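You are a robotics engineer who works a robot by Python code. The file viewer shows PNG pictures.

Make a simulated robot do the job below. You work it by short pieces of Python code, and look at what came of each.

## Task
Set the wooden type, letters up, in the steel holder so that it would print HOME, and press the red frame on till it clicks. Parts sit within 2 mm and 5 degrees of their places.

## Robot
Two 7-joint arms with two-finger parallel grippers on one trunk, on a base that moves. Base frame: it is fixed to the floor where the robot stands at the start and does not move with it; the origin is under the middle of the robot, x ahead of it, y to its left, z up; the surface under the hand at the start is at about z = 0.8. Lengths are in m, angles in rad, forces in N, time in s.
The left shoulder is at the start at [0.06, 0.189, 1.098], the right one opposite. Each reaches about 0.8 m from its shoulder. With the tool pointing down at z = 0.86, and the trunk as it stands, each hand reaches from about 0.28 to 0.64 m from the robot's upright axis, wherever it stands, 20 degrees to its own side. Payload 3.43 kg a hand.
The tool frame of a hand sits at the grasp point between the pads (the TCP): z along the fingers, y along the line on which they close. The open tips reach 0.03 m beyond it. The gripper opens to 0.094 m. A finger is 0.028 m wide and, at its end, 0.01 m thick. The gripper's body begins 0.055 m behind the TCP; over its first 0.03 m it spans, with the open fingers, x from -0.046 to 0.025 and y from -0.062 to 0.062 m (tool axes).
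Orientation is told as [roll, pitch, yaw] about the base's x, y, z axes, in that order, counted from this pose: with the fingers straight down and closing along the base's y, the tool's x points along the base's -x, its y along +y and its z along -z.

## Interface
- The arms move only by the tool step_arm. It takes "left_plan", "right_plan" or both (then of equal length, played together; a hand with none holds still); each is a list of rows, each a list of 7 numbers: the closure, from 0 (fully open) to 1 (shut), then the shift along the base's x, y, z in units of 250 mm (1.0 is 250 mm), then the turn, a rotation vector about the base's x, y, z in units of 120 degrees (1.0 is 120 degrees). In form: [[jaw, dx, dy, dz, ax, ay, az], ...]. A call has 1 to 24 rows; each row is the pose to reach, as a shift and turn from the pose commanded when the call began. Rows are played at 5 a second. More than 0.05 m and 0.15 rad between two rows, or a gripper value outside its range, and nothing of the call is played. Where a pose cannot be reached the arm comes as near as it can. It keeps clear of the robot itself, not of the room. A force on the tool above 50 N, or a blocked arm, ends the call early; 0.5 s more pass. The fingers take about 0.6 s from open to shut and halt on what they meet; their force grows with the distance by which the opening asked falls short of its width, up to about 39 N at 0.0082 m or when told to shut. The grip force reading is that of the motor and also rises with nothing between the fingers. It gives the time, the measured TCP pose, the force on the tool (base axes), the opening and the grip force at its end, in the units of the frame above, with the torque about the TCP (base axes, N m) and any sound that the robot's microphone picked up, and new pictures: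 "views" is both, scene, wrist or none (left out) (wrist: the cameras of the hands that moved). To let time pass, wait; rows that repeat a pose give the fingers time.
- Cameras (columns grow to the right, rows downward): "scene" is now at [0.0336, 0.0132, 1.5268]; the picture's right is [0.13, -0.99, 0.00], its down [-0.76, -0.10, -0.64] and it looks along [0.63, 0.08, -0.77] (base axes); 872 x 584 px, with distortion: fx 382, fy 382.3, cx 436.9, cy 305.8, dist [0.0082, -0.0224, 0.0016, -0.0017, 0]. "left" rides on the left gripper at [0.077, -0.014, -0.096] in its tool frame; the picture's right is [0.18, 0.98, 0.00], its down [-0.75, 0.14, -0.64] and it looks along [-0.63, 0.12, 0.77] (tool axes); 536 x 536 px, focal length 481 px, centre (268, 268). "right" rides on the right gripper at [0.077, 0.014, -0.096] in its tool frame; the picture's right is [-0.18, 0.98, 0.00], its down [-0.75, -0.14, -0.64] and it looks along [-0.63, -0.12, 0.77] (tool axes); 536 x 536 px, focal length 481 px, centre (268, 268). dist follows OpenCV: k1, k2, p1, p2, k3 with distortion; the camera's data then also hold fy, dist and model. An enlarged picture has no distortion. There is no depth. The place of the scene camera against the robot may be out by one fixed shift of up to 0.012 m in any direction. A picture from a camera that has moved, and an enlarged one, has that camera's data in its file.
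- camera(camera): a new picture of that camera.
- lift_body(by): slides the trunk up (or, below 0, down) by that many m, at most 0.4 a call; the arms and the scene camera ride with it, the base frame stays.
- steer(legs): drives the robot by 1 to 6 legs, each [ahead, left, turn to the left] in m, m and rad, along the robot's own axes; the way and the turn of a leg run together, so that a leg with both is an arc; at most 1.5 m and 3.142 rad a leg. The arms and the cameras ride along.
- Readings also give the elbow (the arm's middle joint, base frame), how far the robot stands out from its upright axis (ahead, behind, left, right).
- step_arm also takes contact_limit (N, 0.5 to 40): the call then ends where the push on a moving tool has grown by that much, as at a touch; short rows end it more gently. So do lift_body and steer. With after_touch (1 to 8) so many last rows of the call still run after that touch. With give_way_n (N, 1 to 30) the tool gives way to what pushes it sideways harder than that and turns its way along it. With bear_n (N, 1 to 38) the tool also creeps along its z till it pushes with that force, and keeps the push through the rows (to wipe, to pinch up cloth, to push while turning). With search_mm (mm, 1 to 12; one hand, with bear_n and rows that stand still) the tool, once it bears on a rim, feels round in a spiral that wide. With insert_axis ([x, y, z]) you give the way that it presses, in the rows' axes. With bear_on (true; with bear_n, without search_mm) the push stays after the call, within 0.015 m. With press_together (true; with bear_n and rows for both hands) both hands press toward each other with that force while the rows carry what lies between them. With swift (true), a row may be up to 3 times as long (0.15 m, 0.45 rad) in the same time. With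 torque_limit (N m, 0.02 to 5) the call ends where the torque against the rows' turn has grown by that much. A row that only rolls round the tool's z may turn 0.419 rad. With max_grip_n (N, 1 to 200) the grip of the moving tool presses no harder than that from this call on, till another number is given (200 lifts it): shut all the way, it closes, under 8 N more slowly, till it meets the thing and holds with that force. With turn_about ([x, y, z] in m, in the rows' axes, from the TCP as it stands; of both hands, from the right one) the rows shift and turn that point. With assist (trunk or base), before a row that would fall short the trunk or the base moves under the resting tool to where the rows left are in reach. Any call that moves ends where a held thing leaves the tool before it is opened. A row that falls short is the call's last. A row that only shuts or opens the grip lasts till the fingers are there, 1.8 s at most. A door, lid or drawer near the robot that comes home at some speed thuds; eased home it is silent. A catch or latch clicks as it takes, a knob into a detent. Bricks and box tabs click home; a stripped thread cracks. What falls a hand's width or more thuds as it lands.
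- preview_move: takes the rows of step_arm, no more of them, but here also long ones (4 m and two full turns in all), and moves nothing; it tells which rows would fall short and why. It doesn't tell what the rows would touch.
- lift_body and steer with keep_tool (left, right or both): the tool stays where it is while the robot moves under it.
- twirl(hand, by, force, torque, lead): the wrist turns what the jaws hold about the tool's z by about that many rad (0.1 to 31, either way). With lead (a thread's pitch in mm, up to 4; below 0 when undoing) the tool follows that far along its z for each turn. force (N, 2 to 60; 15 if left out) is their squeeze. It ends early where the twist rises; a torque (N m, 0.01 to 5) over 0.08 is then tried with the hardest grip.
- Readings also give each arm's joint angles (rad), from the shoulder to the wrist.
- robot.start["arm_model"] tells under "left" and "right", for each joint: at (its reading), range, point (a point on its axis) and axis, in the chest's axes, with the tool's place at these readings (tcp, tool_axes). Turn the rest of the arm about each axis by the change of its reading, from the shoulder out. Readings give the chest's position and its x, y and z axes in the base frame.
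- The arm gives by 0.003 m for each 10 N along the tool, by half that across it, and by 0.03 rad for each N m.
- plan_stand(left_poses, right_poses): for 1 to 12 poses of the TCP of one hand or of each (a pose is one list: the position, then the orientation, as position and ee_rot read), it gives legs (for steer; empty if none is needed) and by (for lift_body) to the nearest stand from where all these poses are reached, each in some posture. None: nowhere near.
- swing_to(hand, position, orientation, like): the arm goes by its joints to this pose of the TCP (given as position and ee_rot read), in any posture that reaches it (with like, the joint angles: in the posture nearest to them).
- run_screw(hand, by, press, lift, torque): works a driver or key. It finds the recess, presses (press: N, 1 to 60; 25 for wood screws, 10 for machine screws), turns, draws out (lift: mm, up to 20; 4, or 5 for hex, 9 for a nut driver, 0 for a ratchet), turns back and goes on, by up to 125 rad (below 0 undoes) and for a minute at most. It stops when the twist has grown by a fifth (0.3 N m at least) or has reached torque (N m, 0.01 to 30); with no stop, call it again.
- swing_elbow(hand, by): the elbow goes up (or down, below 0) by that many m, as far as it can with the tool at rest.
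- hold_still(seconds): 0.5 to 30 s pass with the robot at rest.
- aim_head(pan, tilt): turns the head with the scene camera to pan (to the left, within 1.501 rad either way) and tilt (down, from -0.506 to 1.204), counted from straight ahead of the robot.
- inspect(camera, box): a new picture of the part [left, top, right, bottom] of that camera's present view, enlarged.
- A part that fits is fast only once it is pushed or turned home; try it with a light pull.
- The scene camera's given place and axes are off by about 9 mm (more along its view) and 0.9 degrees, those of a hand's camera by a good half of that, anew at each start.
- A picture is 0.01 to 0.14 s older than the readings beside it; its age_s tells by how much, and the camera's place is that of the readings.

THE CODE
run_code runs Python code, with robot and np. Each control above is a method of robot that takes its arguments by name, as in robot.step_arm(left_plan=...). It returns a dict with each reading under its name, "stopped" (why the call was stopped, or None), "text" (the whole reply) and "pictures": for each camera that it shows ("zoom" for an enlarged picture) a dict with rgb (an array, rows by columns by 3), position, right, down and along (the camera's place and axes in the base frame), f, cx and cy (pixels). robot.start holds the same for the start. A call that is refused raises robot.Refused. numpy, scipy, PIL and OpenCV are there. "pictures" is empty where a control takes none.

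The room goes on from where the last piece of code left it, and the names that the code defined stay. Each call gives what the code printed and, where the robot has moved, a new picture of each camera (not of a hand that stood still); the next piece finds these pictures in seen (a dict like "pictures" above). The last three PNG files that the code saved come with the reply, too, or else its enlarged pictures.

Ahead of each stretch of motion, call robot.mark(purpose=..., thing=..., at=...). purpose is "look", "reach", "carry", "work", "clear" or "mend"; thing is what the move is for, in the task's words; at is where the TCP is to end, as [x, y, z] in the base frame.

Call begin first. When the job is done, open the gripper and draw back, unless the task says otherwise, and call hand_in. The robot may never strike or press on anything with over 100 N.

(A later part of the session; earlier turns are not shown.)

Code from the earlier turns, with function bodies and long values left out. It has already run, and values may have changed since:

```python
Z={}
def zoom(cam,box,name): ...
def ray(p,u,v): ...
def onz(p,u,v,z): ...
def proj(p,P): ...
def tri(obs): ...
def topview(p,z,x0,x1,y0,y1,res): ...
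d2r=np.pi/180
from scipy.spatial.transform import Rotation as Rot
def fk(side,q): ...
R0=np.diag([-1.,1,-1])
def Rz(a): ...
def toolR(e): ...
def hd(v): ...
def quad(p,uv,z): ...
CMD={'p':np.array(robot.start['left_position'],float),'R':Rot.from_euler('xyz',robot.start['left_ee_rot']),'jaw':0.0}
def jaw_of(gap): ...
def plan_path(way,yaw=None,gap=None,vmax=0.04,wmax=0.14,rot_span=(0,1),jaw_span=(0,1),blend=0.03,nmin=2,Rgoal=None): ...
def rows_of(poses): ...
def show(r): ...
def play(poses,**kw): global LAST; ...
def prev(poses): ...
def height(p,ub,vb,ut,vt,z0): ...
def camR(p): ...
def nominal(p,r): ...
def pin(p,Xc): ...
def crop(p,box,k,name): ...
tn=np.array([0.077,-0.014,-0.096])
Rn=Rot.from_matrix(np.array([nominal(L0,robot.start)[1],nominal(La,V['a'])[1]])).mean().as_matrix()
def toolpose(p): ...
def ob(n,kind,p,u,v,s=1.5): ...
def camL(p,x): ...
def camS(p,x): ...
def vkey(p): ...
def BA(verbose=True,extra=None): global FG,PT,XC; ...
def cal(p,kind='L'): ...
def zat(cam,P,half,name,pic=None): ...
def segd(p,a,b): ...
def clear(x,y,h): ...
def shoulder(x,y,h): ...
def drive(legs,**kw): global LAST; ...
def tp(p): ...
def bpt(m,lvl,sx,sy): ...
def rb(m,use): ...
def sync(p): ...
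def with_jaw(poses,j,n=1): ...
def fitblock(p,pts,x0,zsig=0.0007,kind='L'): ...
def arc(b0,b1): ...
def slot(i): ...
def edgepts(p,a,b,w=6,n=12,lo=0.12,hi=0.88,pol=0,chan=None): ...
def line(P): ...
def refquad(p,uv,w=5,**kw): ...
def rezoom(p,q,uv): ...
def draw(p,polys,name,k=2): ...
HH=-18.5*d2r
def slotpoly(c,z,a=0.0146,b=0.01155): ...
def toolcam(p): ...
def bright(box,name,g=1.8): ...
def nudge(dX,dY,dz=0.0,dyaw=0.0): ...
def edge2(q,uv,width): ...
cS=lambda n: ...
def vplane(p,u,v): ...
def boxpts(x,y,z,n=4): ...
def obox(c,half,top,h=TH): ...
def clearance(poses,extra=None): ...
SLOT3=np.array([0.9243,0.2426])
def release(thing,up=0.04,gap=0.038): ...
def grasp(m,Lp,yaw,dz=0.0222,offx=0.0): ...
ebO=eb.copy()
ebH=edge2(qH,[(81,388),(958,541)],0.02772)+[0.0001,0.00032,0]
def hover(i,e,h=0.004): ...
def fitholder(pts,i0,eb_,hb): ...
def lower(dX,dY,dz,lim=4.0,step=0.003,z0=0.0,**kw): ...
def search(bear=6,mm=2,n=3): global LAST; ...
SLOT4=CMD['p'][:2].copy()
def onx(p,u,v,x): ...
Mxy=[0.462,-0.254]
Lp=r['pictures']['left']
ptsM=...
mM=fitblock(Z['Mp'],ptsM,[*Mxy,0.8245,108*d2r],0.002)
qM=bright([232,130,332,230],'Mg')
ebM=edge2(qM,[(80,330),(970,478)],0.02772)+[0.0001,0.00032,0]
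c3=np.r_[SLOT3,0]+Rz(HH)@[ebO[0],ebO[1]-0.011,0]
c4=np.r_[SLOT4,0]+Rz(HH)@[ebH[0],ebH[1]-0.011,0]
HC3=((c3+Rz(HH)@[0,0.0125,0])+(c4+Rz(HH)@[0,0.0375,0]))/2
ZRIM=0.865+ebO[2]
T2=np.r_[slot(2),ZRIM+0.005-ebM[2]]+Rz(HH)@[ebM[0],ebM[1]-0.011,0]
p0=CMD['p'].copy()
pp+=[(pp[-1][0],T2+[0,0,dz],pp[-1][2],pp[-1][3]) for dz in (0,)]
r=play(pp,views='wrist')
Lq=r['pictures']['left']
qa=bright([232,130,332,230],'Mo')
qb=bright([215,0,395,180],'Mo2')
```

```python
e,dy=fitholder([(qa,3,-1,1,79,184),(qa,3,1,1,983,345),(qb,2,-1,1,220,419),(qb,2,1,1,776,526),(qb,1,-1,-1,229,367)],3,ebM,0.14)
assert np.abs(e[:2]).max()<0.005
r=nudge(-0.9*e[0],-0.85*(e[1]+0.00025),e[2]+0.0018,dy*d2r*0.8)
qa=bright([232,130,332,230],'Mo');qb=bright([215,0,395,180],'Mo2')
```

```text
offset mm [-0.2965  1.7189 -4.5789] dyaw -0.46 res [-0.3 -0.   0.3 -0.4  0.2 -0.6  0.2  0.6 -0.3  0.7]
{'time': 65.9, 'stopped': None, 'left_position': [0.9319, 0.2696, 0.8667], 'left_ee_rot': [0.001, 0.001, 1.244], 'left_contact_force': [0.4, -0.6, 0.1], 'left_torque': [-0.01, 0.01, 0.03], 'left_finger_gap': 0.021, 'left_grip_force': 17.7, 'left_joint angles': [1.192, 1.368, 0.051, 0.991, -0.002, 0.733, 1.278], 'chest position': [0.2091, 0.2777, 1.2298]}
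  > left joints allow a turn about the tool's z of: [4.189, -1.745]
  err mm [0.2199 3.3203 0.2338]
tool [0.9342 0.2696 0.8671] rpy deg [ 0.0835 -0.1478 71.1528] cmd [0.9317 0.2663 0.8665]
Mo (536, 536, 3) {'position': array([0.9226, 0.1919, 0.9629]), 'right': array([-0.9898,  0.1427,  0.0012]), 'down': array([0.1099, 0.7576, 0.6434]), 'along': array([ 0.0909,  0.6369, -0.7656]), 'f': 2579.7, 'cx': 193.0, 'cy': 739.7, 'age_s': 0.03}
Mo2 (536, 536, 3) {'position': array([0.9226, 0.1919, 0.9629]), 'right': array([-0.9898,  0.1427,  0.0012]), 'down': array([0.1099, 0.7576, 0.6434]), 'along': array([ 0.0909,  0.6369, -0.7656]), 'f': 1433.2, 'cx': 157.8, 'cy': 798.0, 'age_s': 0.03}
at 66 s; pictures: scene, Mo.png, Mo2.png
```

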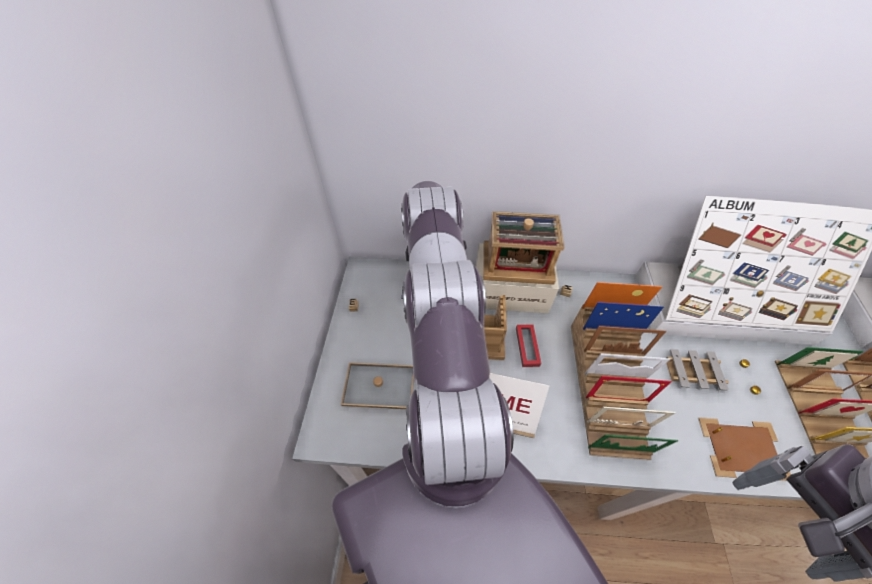

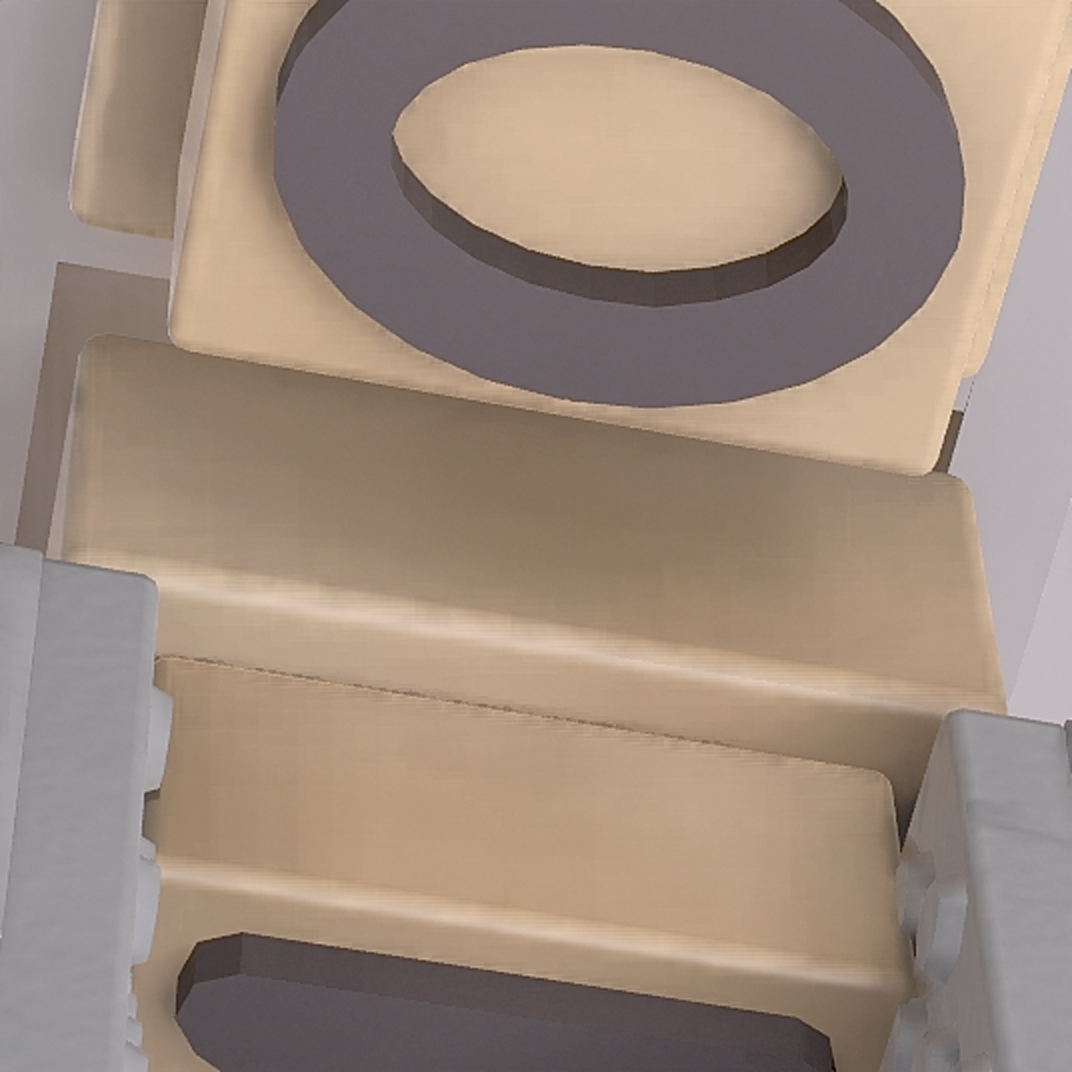

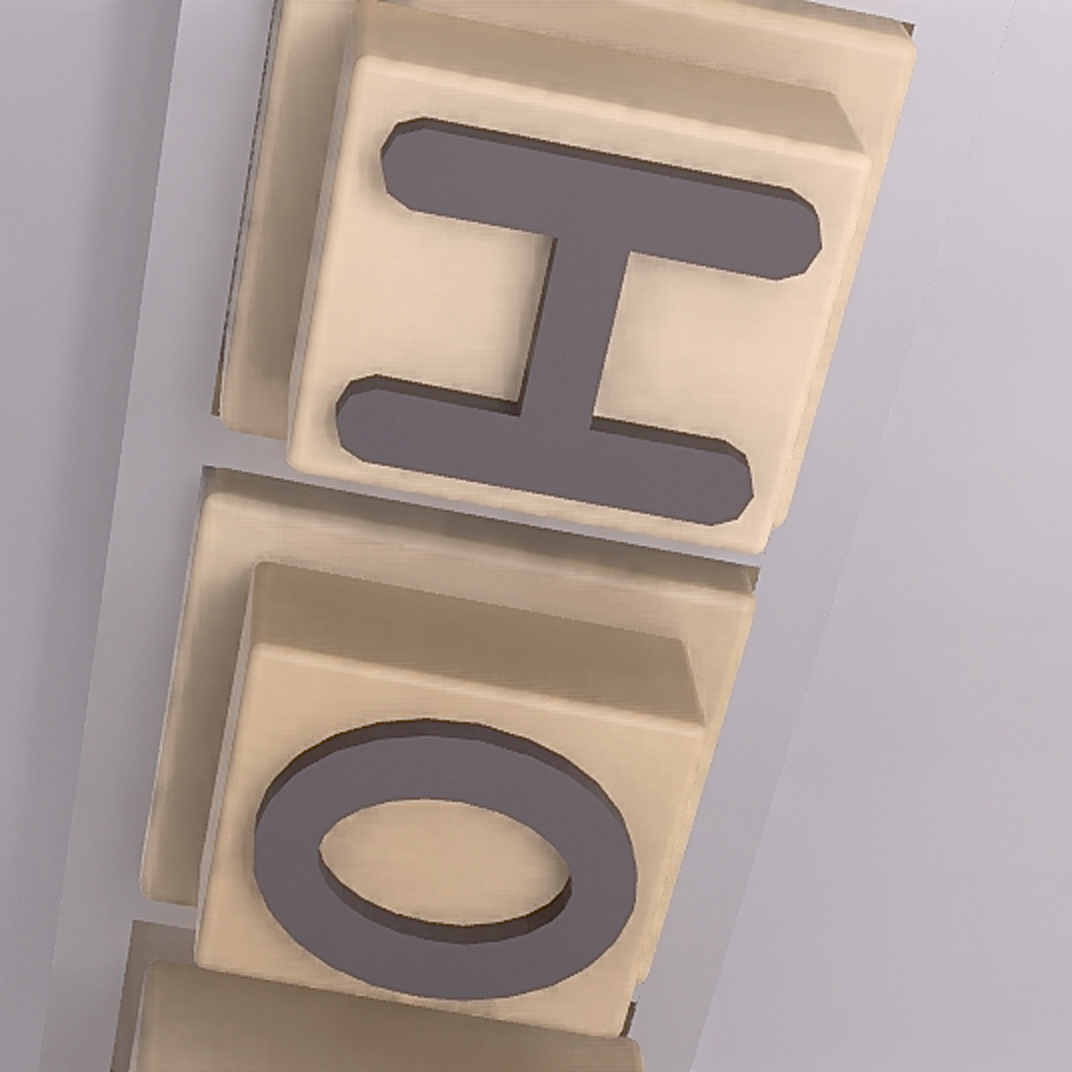

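```python
e,dy=fitholder([(qa,3,-1,1,57,261),(qa,3,1,1,964,412),(qb,2,-1,1,203,465),(qb,2,1,1,760,568),(qb,1,-1,-1,211,413),(qb,1,1,1,915,24)],3,ebM,0.14)
assert np.abs(e[:2]).max()<0.0016
r=lower(-e[0],-(e[1]+0.00025),e[2]-0.013,z0=-0.0005)
if r['left_position'][2]>0.86:
    bright([232,130,332,230],'Mo_rim');r=search()
qa=bright([200,100,360,260],'Mo')
```

```text
offset mm [-0.6218  0.0087 -2.9861] dyaw 0.02 res [-0.2 -0.4  0.4  0.1 -0.2 -0.6  0.4 -0.2 -0.4  0.9 -0.1  0.4]
{'time': 67.2, 'stopped': "stopped in row 4 (left hand): the force on the tool changed by as much as was asked; the commanded pose now lies on the row's line, as far along as the tool got", 'left_position': [0.9317, 0.269, 0.8638], 'left_ee_rot': [0.001, 0.001, 1.244], 'left_contact_force': [0.1, -0.1, 0.3], 'left_torque': [0.01, -0.02, 0.02], 'left_finger_gap': 0.021, 'left_grip_force': 17.5, 'left_joint angles': [1.19, 1.377, 0.049, 0.981, -0.002, 0.735, 1.278], 'chest position': [0.2091, 0.2777, 1.2298]}
  > left joints allow a turn about the tool's z of: [4.189, -1.745]
  > stopped in row 4 (left hand): the force on the tool changed by as much as was asked; the commanded pose now lies on the row's line, as far along as the tool got
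STOPPED
tool [0.9336 0.268  0.8655] rpy deg [ 0.1163 -0.0638 71.2437] cmd [0.9317 0.269  0.8638]
Mo_rim (536, 536, 3) {'position': array([0.9222, 0.1904, 0.9614]), 'right': array([-0.99  ,  0.1411,  0.002 ]), 'down': array([0.1094, 0.7586, 0.6424]), 'along': array([ 0.0891,  0.6361, -0.7664]), 'f': 2579.7, 'cx': 193.0, 'cy': 739.7, 'age_s': 0.024}
{'time': 70.1, 'stopped': 'stopped in row 3 (left hand): it sank and bears again, or is held from two sides; the commanded pose is now the measured one', 'left_position': [0.931, 0.2684, 0.8558], 'left_ee_rot': [0.006, -0.001, 1.251], 'left_contact_force': [-0.6, -0.4, 0.9], 'left_torque': [0.02, 0.02, 0.0], 'left_finger_gap': 0.021, 'left_grip_force': 17.4, 'left_joint angles': [1.189, 1.41, 0.044, 0.949, -0.005, 0.742, 1.288], 'chest position': [0.2087, 0.2778, 1.2297]}
  > left joints allow a turn about the tool's z of: [4.189, -1.745]
  > the left tool went since the first touch: [0.0007, -0.0008, -0.0088]
  > stopped in row 3 (left hand): it sank and bears again, or is held from two sides; the commanded pose is now the measured one
tool [0.9347 0.2682 0.857 ] rpy deg [ 0.3285 -0.1417 71.5824] cmd [0.9317 0.269  0.8638]
Mo (536, 536, 3) {'position': array([0.9241, 0.1903, 0.9527]), 'right': array([-0.9908,  0.1352,  0.0054]), 'down': array([0.1069, 0.7576, 0.6439]), 'along': array([ 0.083 ,  0.6385, -0.7651]), 'f': 1612.3, 'cx': 227.8, 'cy': 562.8, 'age_s': 0.024}
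at 70 s; pictures: scene, left, Mo_rim.png, Mo.png
```

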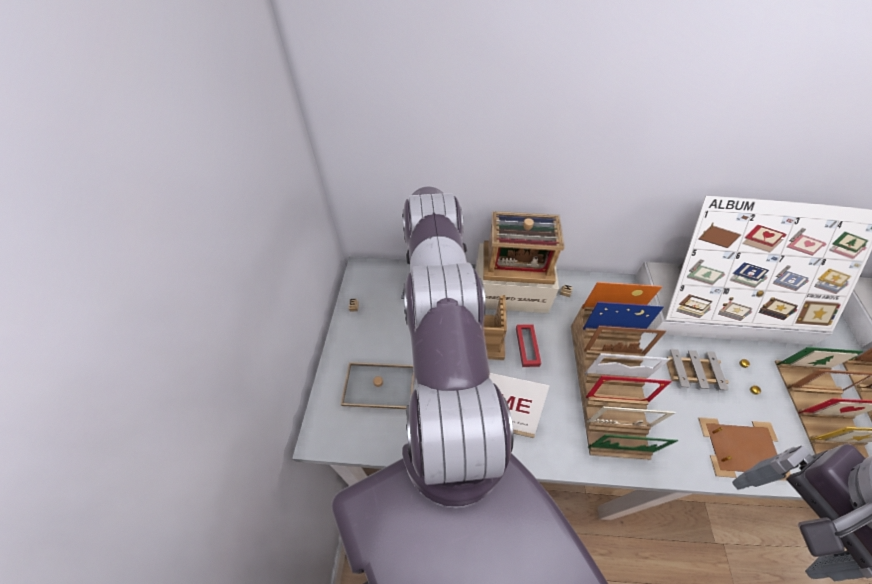

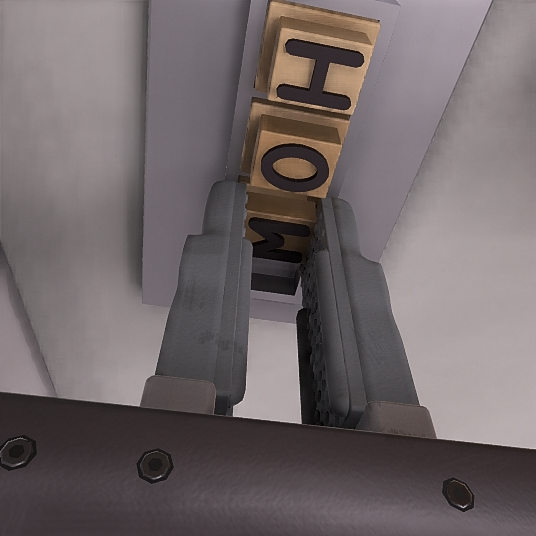

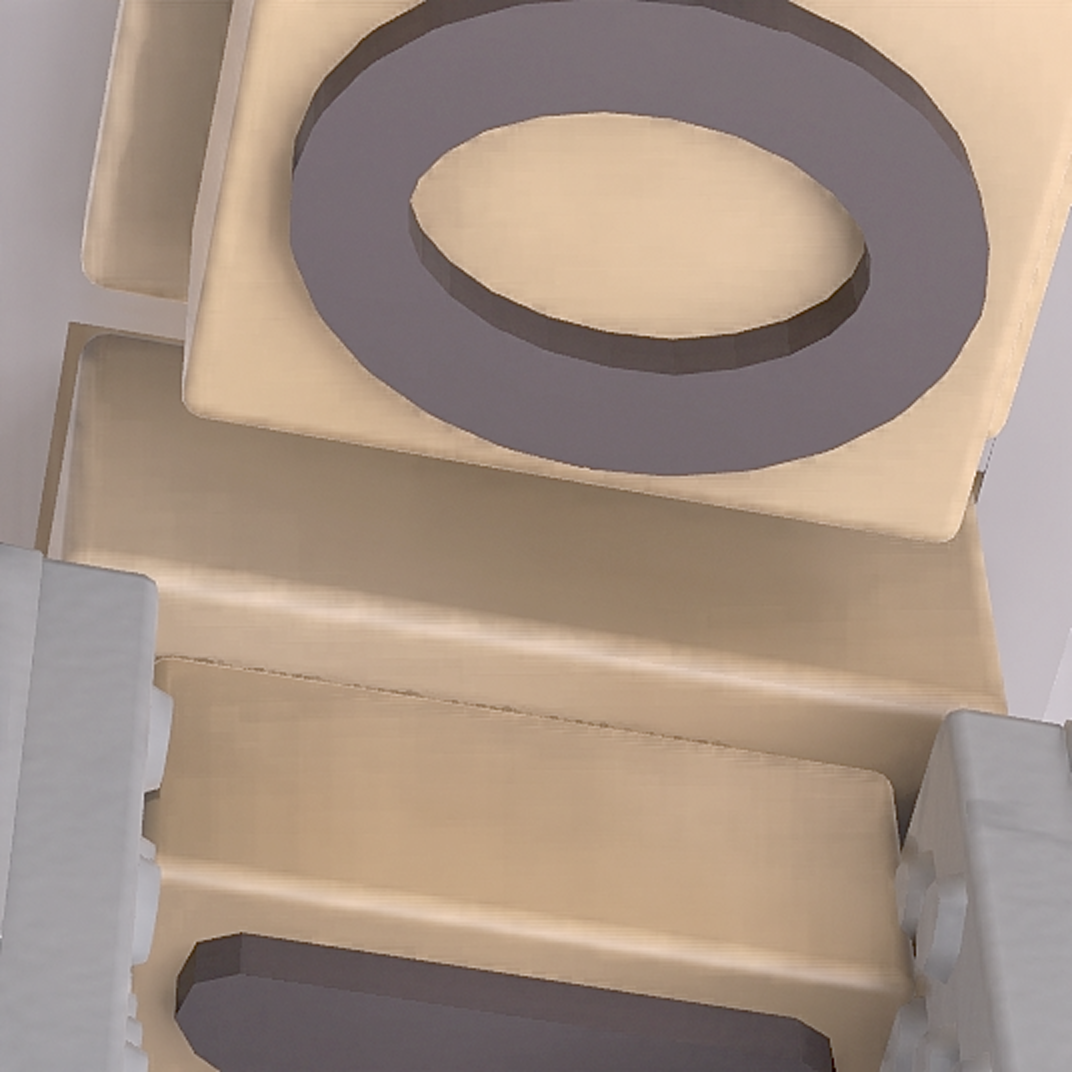

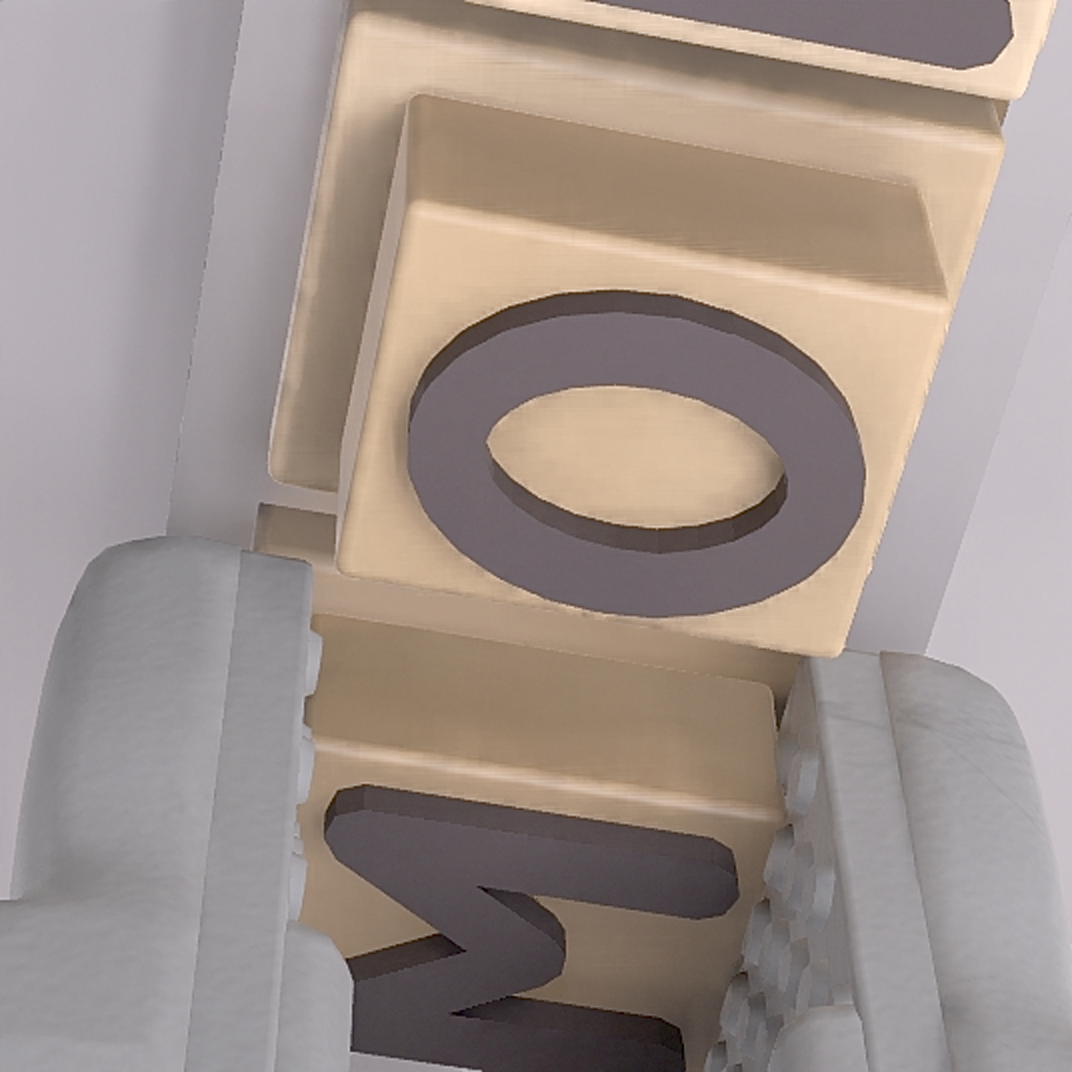

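```python
SLOT2=CMD['p'][:2].copy()
LEAN=-3.5*d2r
def Rl(yaw): return Rot.from_euler('z',yaw)*Rot.from_euler('y',LEAN)
def toolcam(p):
    A=np.array([[0,1,0],[-1,0,0],[0,0,1.]])@Rot.from_euler('y',LEAN).as_matrix()@R0
    Rc=A@Rn@Rot.from_rotvec(XC[3:6]).as_matrix();q=dict(p);q.update(position=A@(tn+XC[:3]),right=Rc[:,0],down=Rc[:,1],along=Rc[:,2]);return q
Exy=np.array([0.899,0.467])
save=dict(CMD);CMD['p']=CMD['p']+[0,0,0.04];CMD['jaw']=jaw_of(0.038)
wayE=[[0.92,0.35,0.915],[Exy[0],Exy[1]-0.02,0.905],[Exy[0],Exy[1]-0.006,0.88]]
ppE=plan_path(wayE,yaw=86*d2r,Rgoal=Rl(86*d2r),rot_span=(0,0.75),blend=0.04,vmax=0.035);clearance(ppE)
CMD.update(save);prev(ppE+[(ppE[-1][0],ppE[-1][1]+[0,0.003,-0.034])+ppE[-1][2:]])
```

```text
{'lwall': (0.027, 8), 'bwall': (0.058, 1), 'shadowbox': (0.055, 1), 'pedestal': (0.077, 1), 'sample': (0.046, 1), 'sbase': (0.067, 1)}
9 every row is in reach
at 70 s; pictures: scene
```

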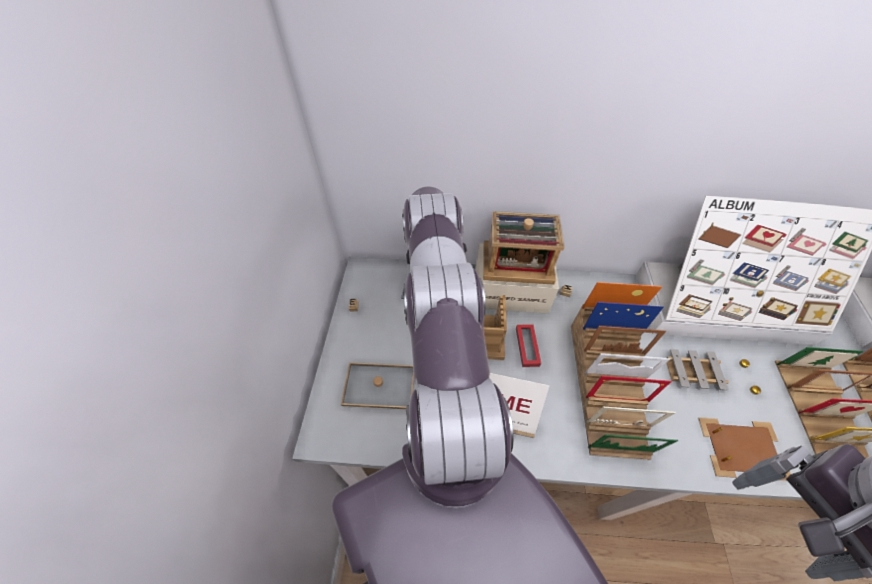

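```python
r=release("wooden type M")
assert not r['stopped'] and r['left_finger_gap']>0.034
robot.mark(purpose="reach",thing="wooden type E",at=[*Exy,0.847])
ppE=plan_path(wayE,yaw=86*d2r,Rgoal=Rl(86*d2r),rot_span=(0,0.75),blend=0.04,vmax=0.035)
r=play(ppE,views='both');Lr=r['pictures']['left'];tp(Lr)
zat('left',[*Exy,0.817],70,'Ep',Lr)
zat('scene',[0.93,0.255,0.82],26,'hM',r['pictures']['scene'])
```

```text
{'time': 71.6, 'stopped': None, 'left_position': [0.932, 0.2685, 0.8952], 'left_ee_rot': [0.0, -0.002, 1.25], 'left_contact_force': [-0.8, -0.3, 0.3], 'left_torque': [0.0, 0.0, -0.04], 'left_finger_gap': 0.0377, 'left_grip_force': 0.1, 'left_joint angles': [1.19, 1.283, 0.061, 1.047, -0.005, 0.747, 1.288], 'chest position': [0.2085, 0.2777, 1.2298]}
  > left joints allow a turn about the tool's z of: [4.189, -1.745]
  err mm [-0.8487  0.2111 -1.1863]
{'time': 73.6, 'stopped': None, 'left_position': [0.8973, 0.4616, 0.8796], 'left_ee_rot': [0.001, -0.061, 1.512], 'left_contact_force': [-0.3, -0.1, -0.4], 'left_torque': [0.0, -0.03, 0.0], 'left_finger_gap': 0.0377, 'left_grip_force': 0.1, 'left_joint angles': [1.545, 1.286, 0.103, 1.049, -0.093, 0.681, 1.262], 'chest position': [0.2089, 0.2794, 1.2289]}
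  > left joints allow a turn about the tool's z of: [4.189, -1.745]
  err mm [-1.7  0.6 -0.4]
tool [0.9002 0.4631 0.8789] rpy deg [ 0.0698 -3.7269 86.5179] cmd [0.899 0.461 0.88 ]
Ep (536, 536, 3) {'position': array([0.9092, 0.3793, 0.9697]), 'right': array([-0.9922, -0.1244, -0.0106]), 'down': array([-0.0974,  0.7181,  0.689 ]), 'along': array([-0.0781,  0.6847, -0.7246]), 'f': 1842.6, 'cx': 229.7, 'cy': 620.2, 'age_s': 0.048}
hM (583, 872, 3) {'position': array([0.2768, 0.324 , 1.6522]), 'right': array([-0.1245, -0.9922,  0.0007]), 'down': array([-0.8081,  0.101 , -0.5804]), 'along': array([ 0.5758, -0.0728, -0.8143]), 'f': 4268.2, 'cx': 490.6, 'cy': 501.6, 'age_s': 0.024}
at 74 s; pictures: scene, left, Ep.png, hM.png
```

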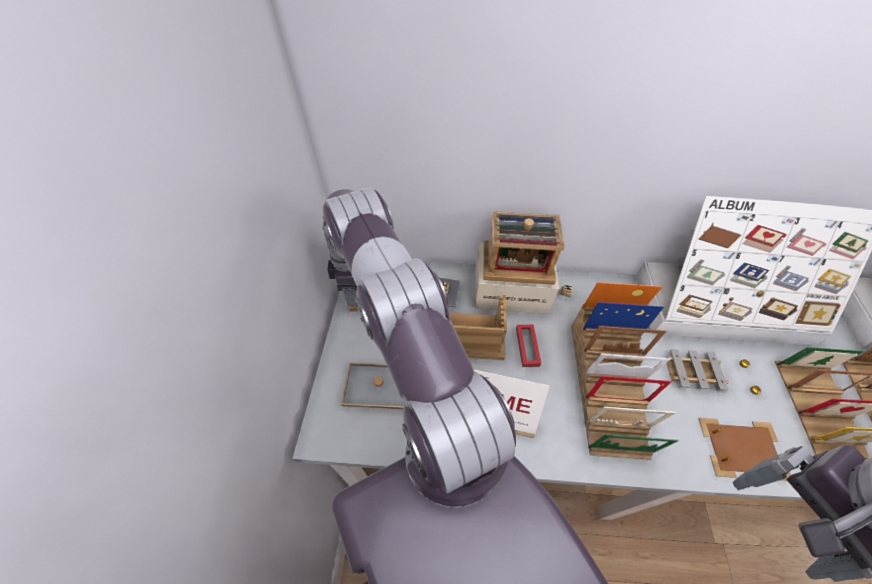

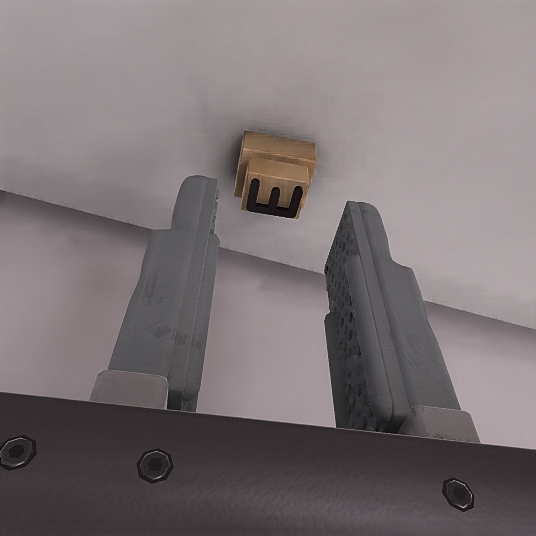

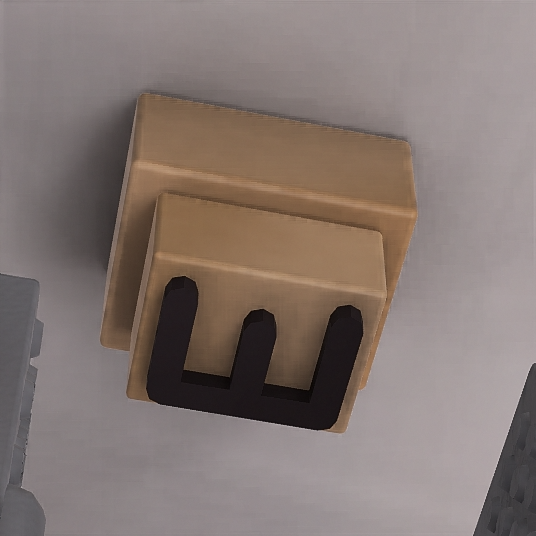

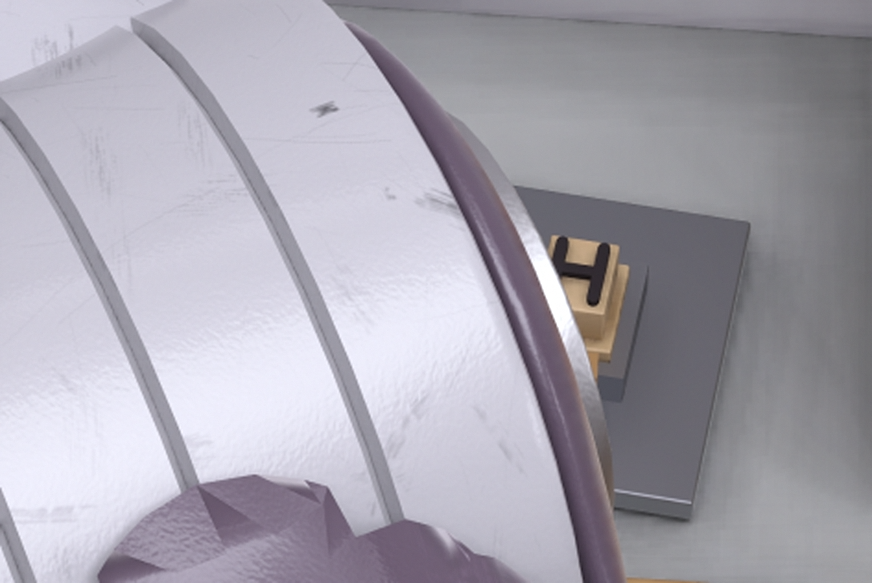

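```python
ptsE=[(0,-1,1,153,254),(0,1,1,387,293),(0,1,-1,345,434),(0,-1,-1,125,398),(1,-1,1,160,192),(1,1,1,381,231),(2,-1,1,133,161),(2,1,1,418,212),(2,-1,-1,100,346),(3,-1,1,141,93),(3,1,1,410,142)]
mE=fitblock(Z['Ep'],ptsE,[*Exy,0.8245,176*d2r],0.003)
print('edge',[onz(cal(Lr),u,v,mE[2]-0.025)[:2]@[0.201,0.9796] for u,v in [(0,190),(535,328)]],mE[:2]@[0.201,0.9796])
assert np.linalg.norm(mE[:2]-Exy)<0.008 and abs(mE[2]-0.825)<0.004
sync(Lr);yaw=mE[3]-np.pi/2
tgt=mE[:3]+[0,0,0.0226]+0.0025*toolR([0,0,yaw])[:,0]
pp=plan_path([tgt+[0,0,0.015],tgt],yaw=yaw,Rgoal=Rl(yaw),gap=0.034,vmax=0.015,blend=0.008);clearance(pp)
r=play(with_jaw(pp,1.0),max_grip_n=20,views='wrist');_,eE=tp(r['pictures']['left'])
qE=bright([232,130,332,230],'Eg')
```

```text
block [0.9    0.4709 0.8247] hd 175.9615243768051 rms 1.1704429804978698
  in tool mm [-4.2154  0.5459 54.572 ] rel hd -0.5609551289527133
edge [np.float64(0.6939959700505048), np.float64(0.6945944661772981)] 0.6421541273289594
{'lwall': (0.02, 4)}
{'time': 76.2, 'stopped': None, 'left_position': [0.8981, 0.4667, 0.848], 'left_ee_rot': [0.001, -0.057, 1.503], 'left_contact_force': [-0.4, -0.4, -0.7], 'left_torque': [0.03, -0.03, 0.0], 'left_finger_gap': 0.0213, 'left_grip_force': 17.6, 'left_joint angles': [1.555, 1.388, 0.093, 0.963, -0.086, 0.675, 1.237], 'chest position': [0.2089, 0.2795, 1.2289]}
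  > left joints allow a turn about the tool's z of: [4.189, -1.745]
  err mm [-1.7384 -1.6629  0.6567]
tool [0.8999 0.4663 0.8489] rpy deg [ 0.0852 -3.3973 85.9647] cmd [0.8998 0.4684 0.8473]
Eg (536, 536, 3) {'position': array([0.9082, 0.383 , 0.9401]), 'right': array([-0.9934, -0.1149, -0.0093]), 'down': array([-0.09 ,  0.723,  0.685]), 'along': array([-0.072 ,  0.6813, -0.7285]), 'f': 2579.7, 'cx': 193.0, 'cy': 739.7, 'age_s': 0.015}
at 76 s; pictures: scene, left, Eg.png
```

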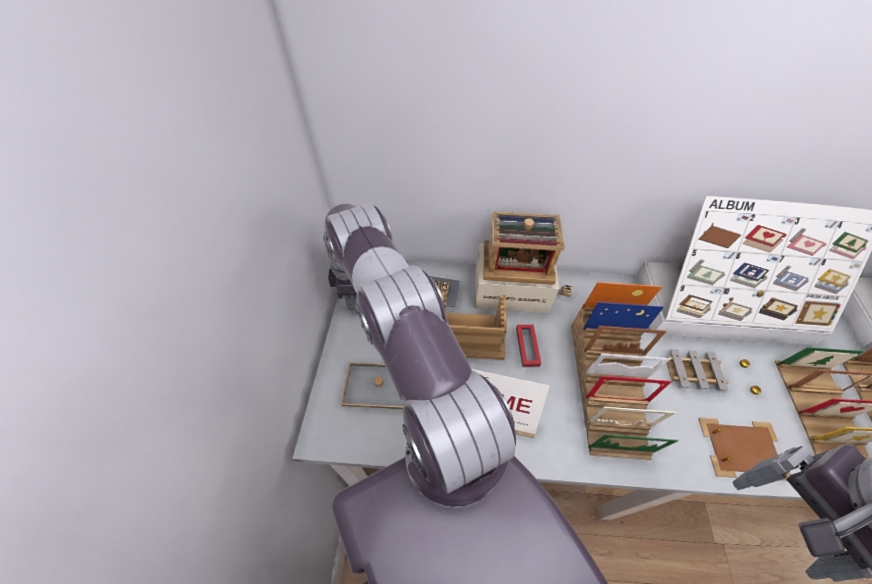

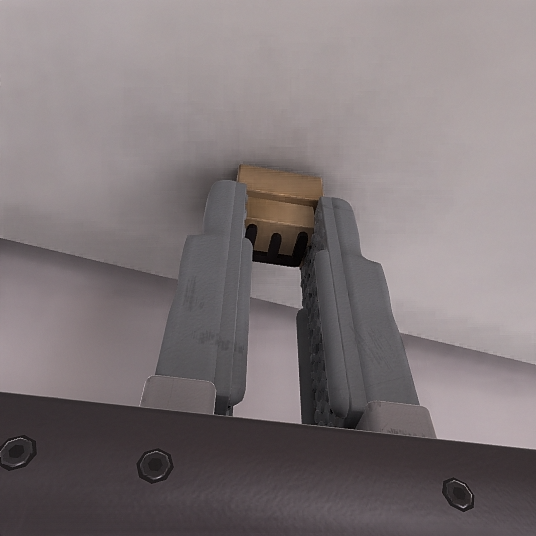

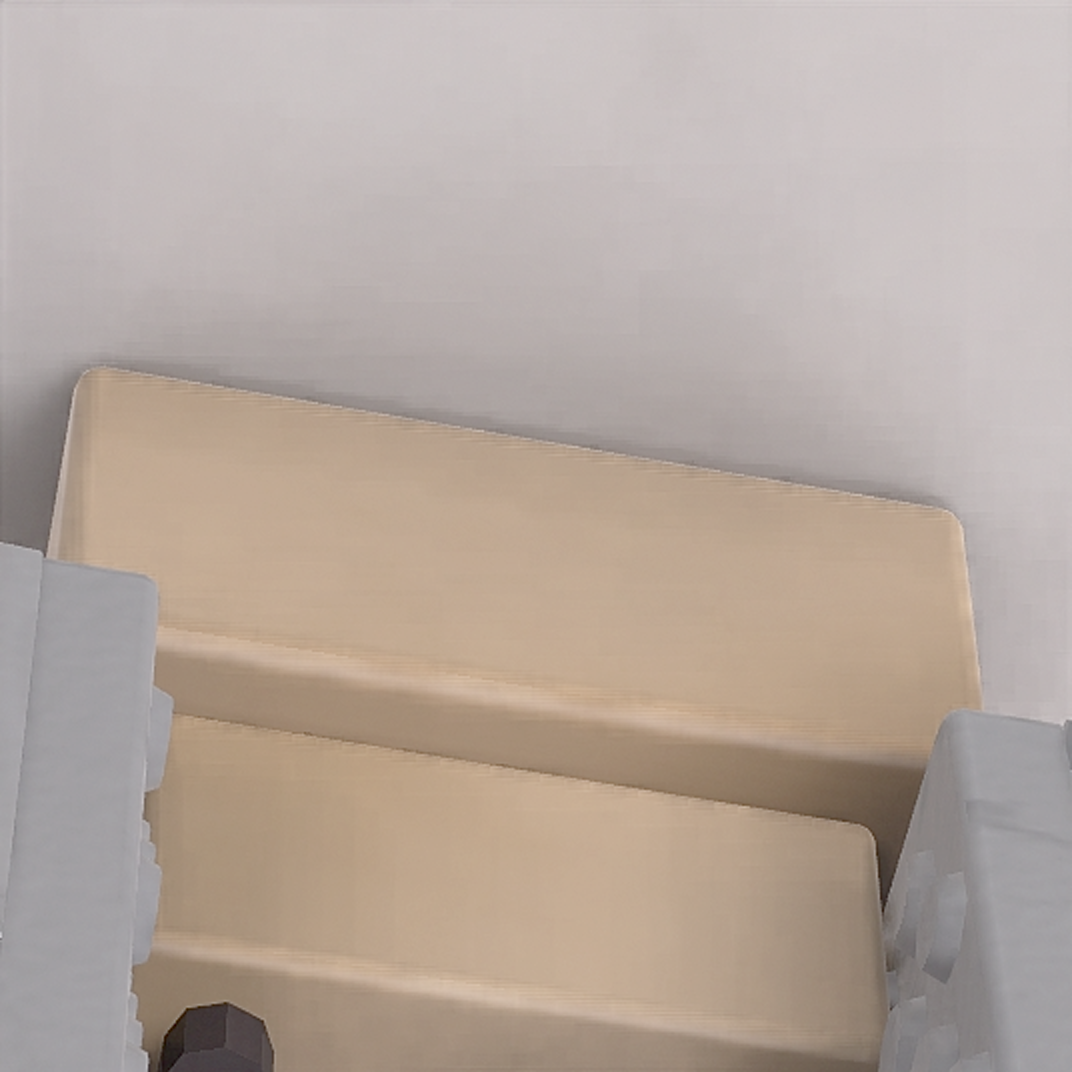

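```python
LEAN=-3.35*d2r
ebE=edge2(qE,[(78,361),(959,511)],0.02772)+[0.0001,0.00032,0]
T1=np.r_[slot(1),ZRIM-ebE[2]]-Rz(HH)@[ebE[0],ebE[1]-0.011,0];print(T1)
robot.mark(purpose="carry",thing="wooden type E",at=[T1[0],T1[1],T1[2]-0.01])
p0=CMD['p'].copy();y0=CMD['yaw'];y1=HH-np.pi/2
from scipy.interpolate import PchipInterpolator
ks=[0,2,6,12,19,24];Ps=np.array([p0,p0+[0,-0.004,0.028],[0.893,0.41,0.915],[0.905,0.355,0.925],[T1[0]-0.008,T1[1]+0.012,0.912],[T1[0],T1[1],0.893]])
f=PchipInterpolator(ks,Ps);pp=[]
res=(Rl(y1)*(Rot.from_euler('z',y1-y0)*CMD['R']).inv()).as_rotvec()
for k in range(1,25):
    fr=(k-1)/23;pp.append((1.0,f(k),Rot.from_rotvec(res*fr)*Rot.from_euler('z',(y1-y0)*fr)*CMD['R'],y0+(y1-y0)*fr))
print((y1-y0)/23);clearance(pp)
t=robot.preview_move(left_plan=rows_of(pp))['text'];print(t,np.array(rows_of(pp))[-5:])
assert t.startswith('every row')
r=play(pp,views='wrist');Ls_=r['pictures']['left'];tp(Ls_)
qa=bright([222,90,352,220],'Eo')
```

```text
[ -0.2441   8.2661 -47.0005] -0.16
[0.9405 0.2921 0.8655]
-0.14756495081836796
{'lwall': (0.02, 1), 'bwall': (0.051, 24), 'shadowbox': (0.066, 24)}
every row is in reach [[ 1.      0.1391 -0.6707  0.2472  0.0007  0.0013 -1.3387]
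 [ 1.      0.147  -0.6832  0.2334  0.0007  0.0015 -1.4091]
 [ 1.      0.1537 -0.6937  0.2178  0.0006  0.0017 -1.4796]
 [ 1.      0.159  -0.7013  0.2007  0.0005  0.0019 -1.5501]
 [ 1.      0.1625 -0.705   0.1826  0.0004  0.0021 -1.6205]]
{'time': 81.5, 'stopped': None, 'left_position': [0.9395, 0.2901, 0.8921], 'left_ee_rot': [-0.002, -0.059, -1.894], 'left_contact_force': [1.0, -0.5, 0.0], 'left_torque': [0.0, -0.02, 0.0], 'left_finger_gap': 0.0213, 'left_grip_force': 18.6, 'left_joint angles': [1.253, 1.318, 0.096, 0.92, 0.075, 0.829, -1.974], 'chest position': [0.209, 0.2789, 1.2289]}
  > left joints allow a turn about the tool's z of: [1.047, -4.887]
  err mm [-0.9646 -2.0244 -0.9   ]
tool [0.9392 0.2894 0.892 ] rpy deg [  -0.1162   -3.4687 -108.598 ] cmd [0.9405 0.2921 0.893 ]
Eo (536, 536, 3) {'position': array([0.9525, 0.3722, 0.9832]), 'right': array([ 0.9902, -0.1388, -0.0129]), 'down': array([-0.0922, -0.7223,  0.6854]), 'along': array([-0.1045, -0.6775, -0.7281]), 'f': 1984.4, 'cx': 189.7, 'cy': 733.9, 'age_s': 0.016}
at 81 s; pictures: scene, left, Eo.png
```

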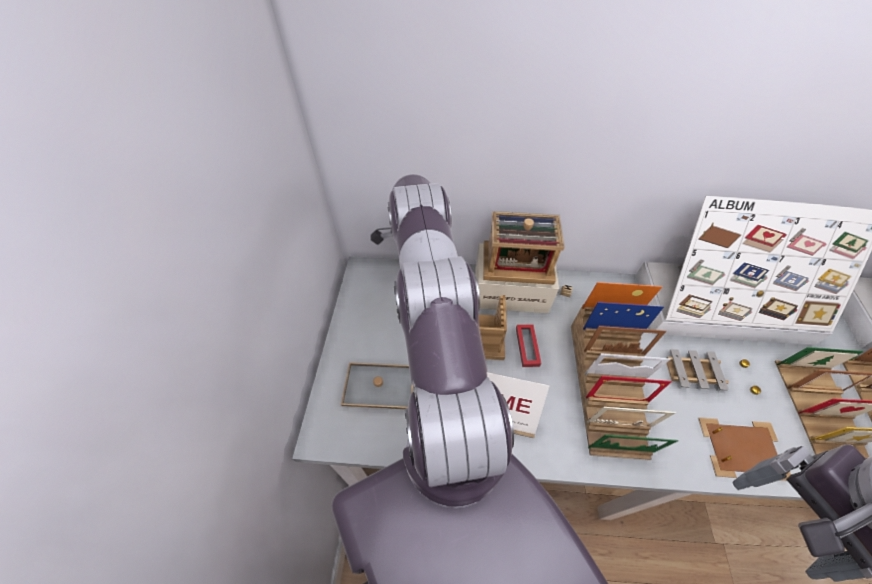

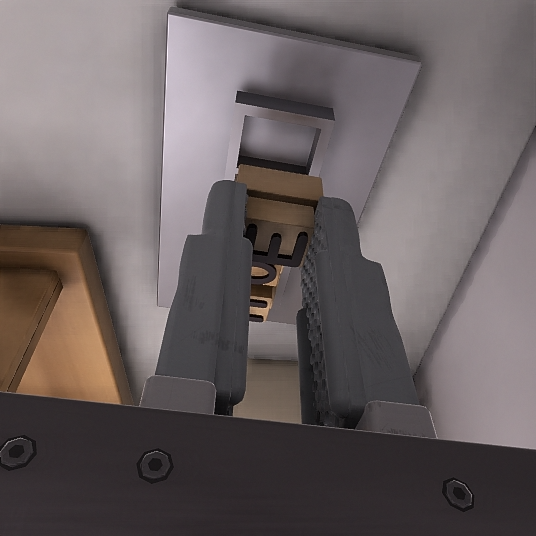

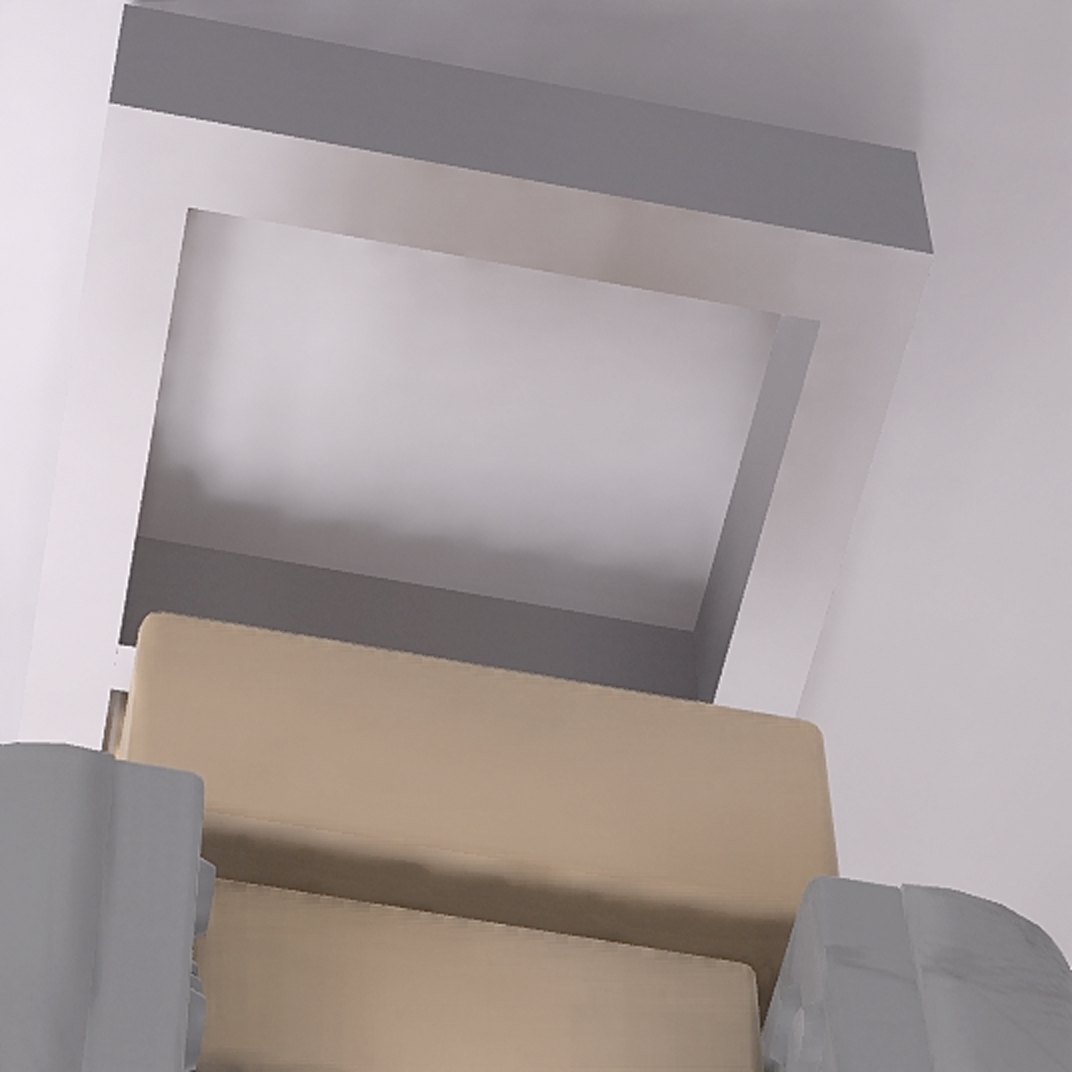

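```python
e,dy=fitholder([(qa,1,-1,1,188,207),(qa,1,1,1,821,322),(qa,1,-1,-1,118,643),(qa,2,-1,1,111,689)],1,ebE,-0.16)
tc=toolcam(qa);zs=ebE[2]+e[2]
A=onz(tc,109/2-.25,102/2-.25,zs);B=onz(tc,934/2-.25,254/2-.25,zs);print('outer rim',1000*np.linalg.norm(A-B),1000*((A+B)/2-ebE-e),height(tc,934/2,254/2,916/2,151/2,zs))
assert np.abs(e[:2]).max()<0.005
tgt=CMD['p']+Rz(HH)@[e[0],0.85*e[1],e[2]+0.003];y=CMD['yaw']+dy*d2r*0.8
r=play(plan_path([tgt+[0,0,0.012],tgt],yaw=y,Rgoal=Rot.from_euler('z',dy*d2r*0.8)*CMD['R'],vmax=0.012,blend=0.005),views='wrist');tp(r['pictures']['left'])
qa=bright([232,130,332,230],'Eo')
```

```text
offset mm [  0.2733   3.2595 -26.8781] dyaw 0.05 res [ 0.5 -0.1 -0.2 -0.2 -0.2  1.1 -0.1 -0.7]
outer rim 36.781772085639076 [-0.0054  4.3772  0.    ] (array([ 0.0185,  0.0162, -0.0739]), array([ 0.0186,  0.0162, -0.084 ]))
{'time': 82.6, 'stopped': None, 'left_position': [0.9398, 0.2912, 0.8695], 'left_ee_rot': [-0.002, -0.059, -1.892], 'left_contact_force': [0.2, 0.6, -0.5], 'left_torque': [-0.03, -0.01, -0.01], 'left_finger_gap': 0.0213, 'left_grip_force': 18.1, 'left_joint angles': [1.258, 1.398, 0.082, 0.852, 0.075, 0.831, -1.977], 'chest position': [0.2111, 0.2784, 1.2293]}
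  > left joints allow a turn about the tool's z of: [0.873, -4.887]
  err mm [-1.8029 -3.4651  0.3781]
tool [0.9419 0.2916 0.8687] rpy deg [  -0.0757   -3.5119 -108.4779] cmd [0.9416 0.2947 0.8691]
Eo (536, 536, 3) {'position': array([0.955 , 0.3745, 0.9598]), 'right': array([ 0.9906, -0.1367, -0.0124]), 'down': array([-0.091 , -0.7219,  0.686 ]), 'along': array([-0.1027, -0.6784, -0.7274]), 'f': 2579.7, 'cx': 193.0, 'cy': 739.7, 'age_s': 0.033}
at 83 s; pictures: scene, left, Eo.png
```

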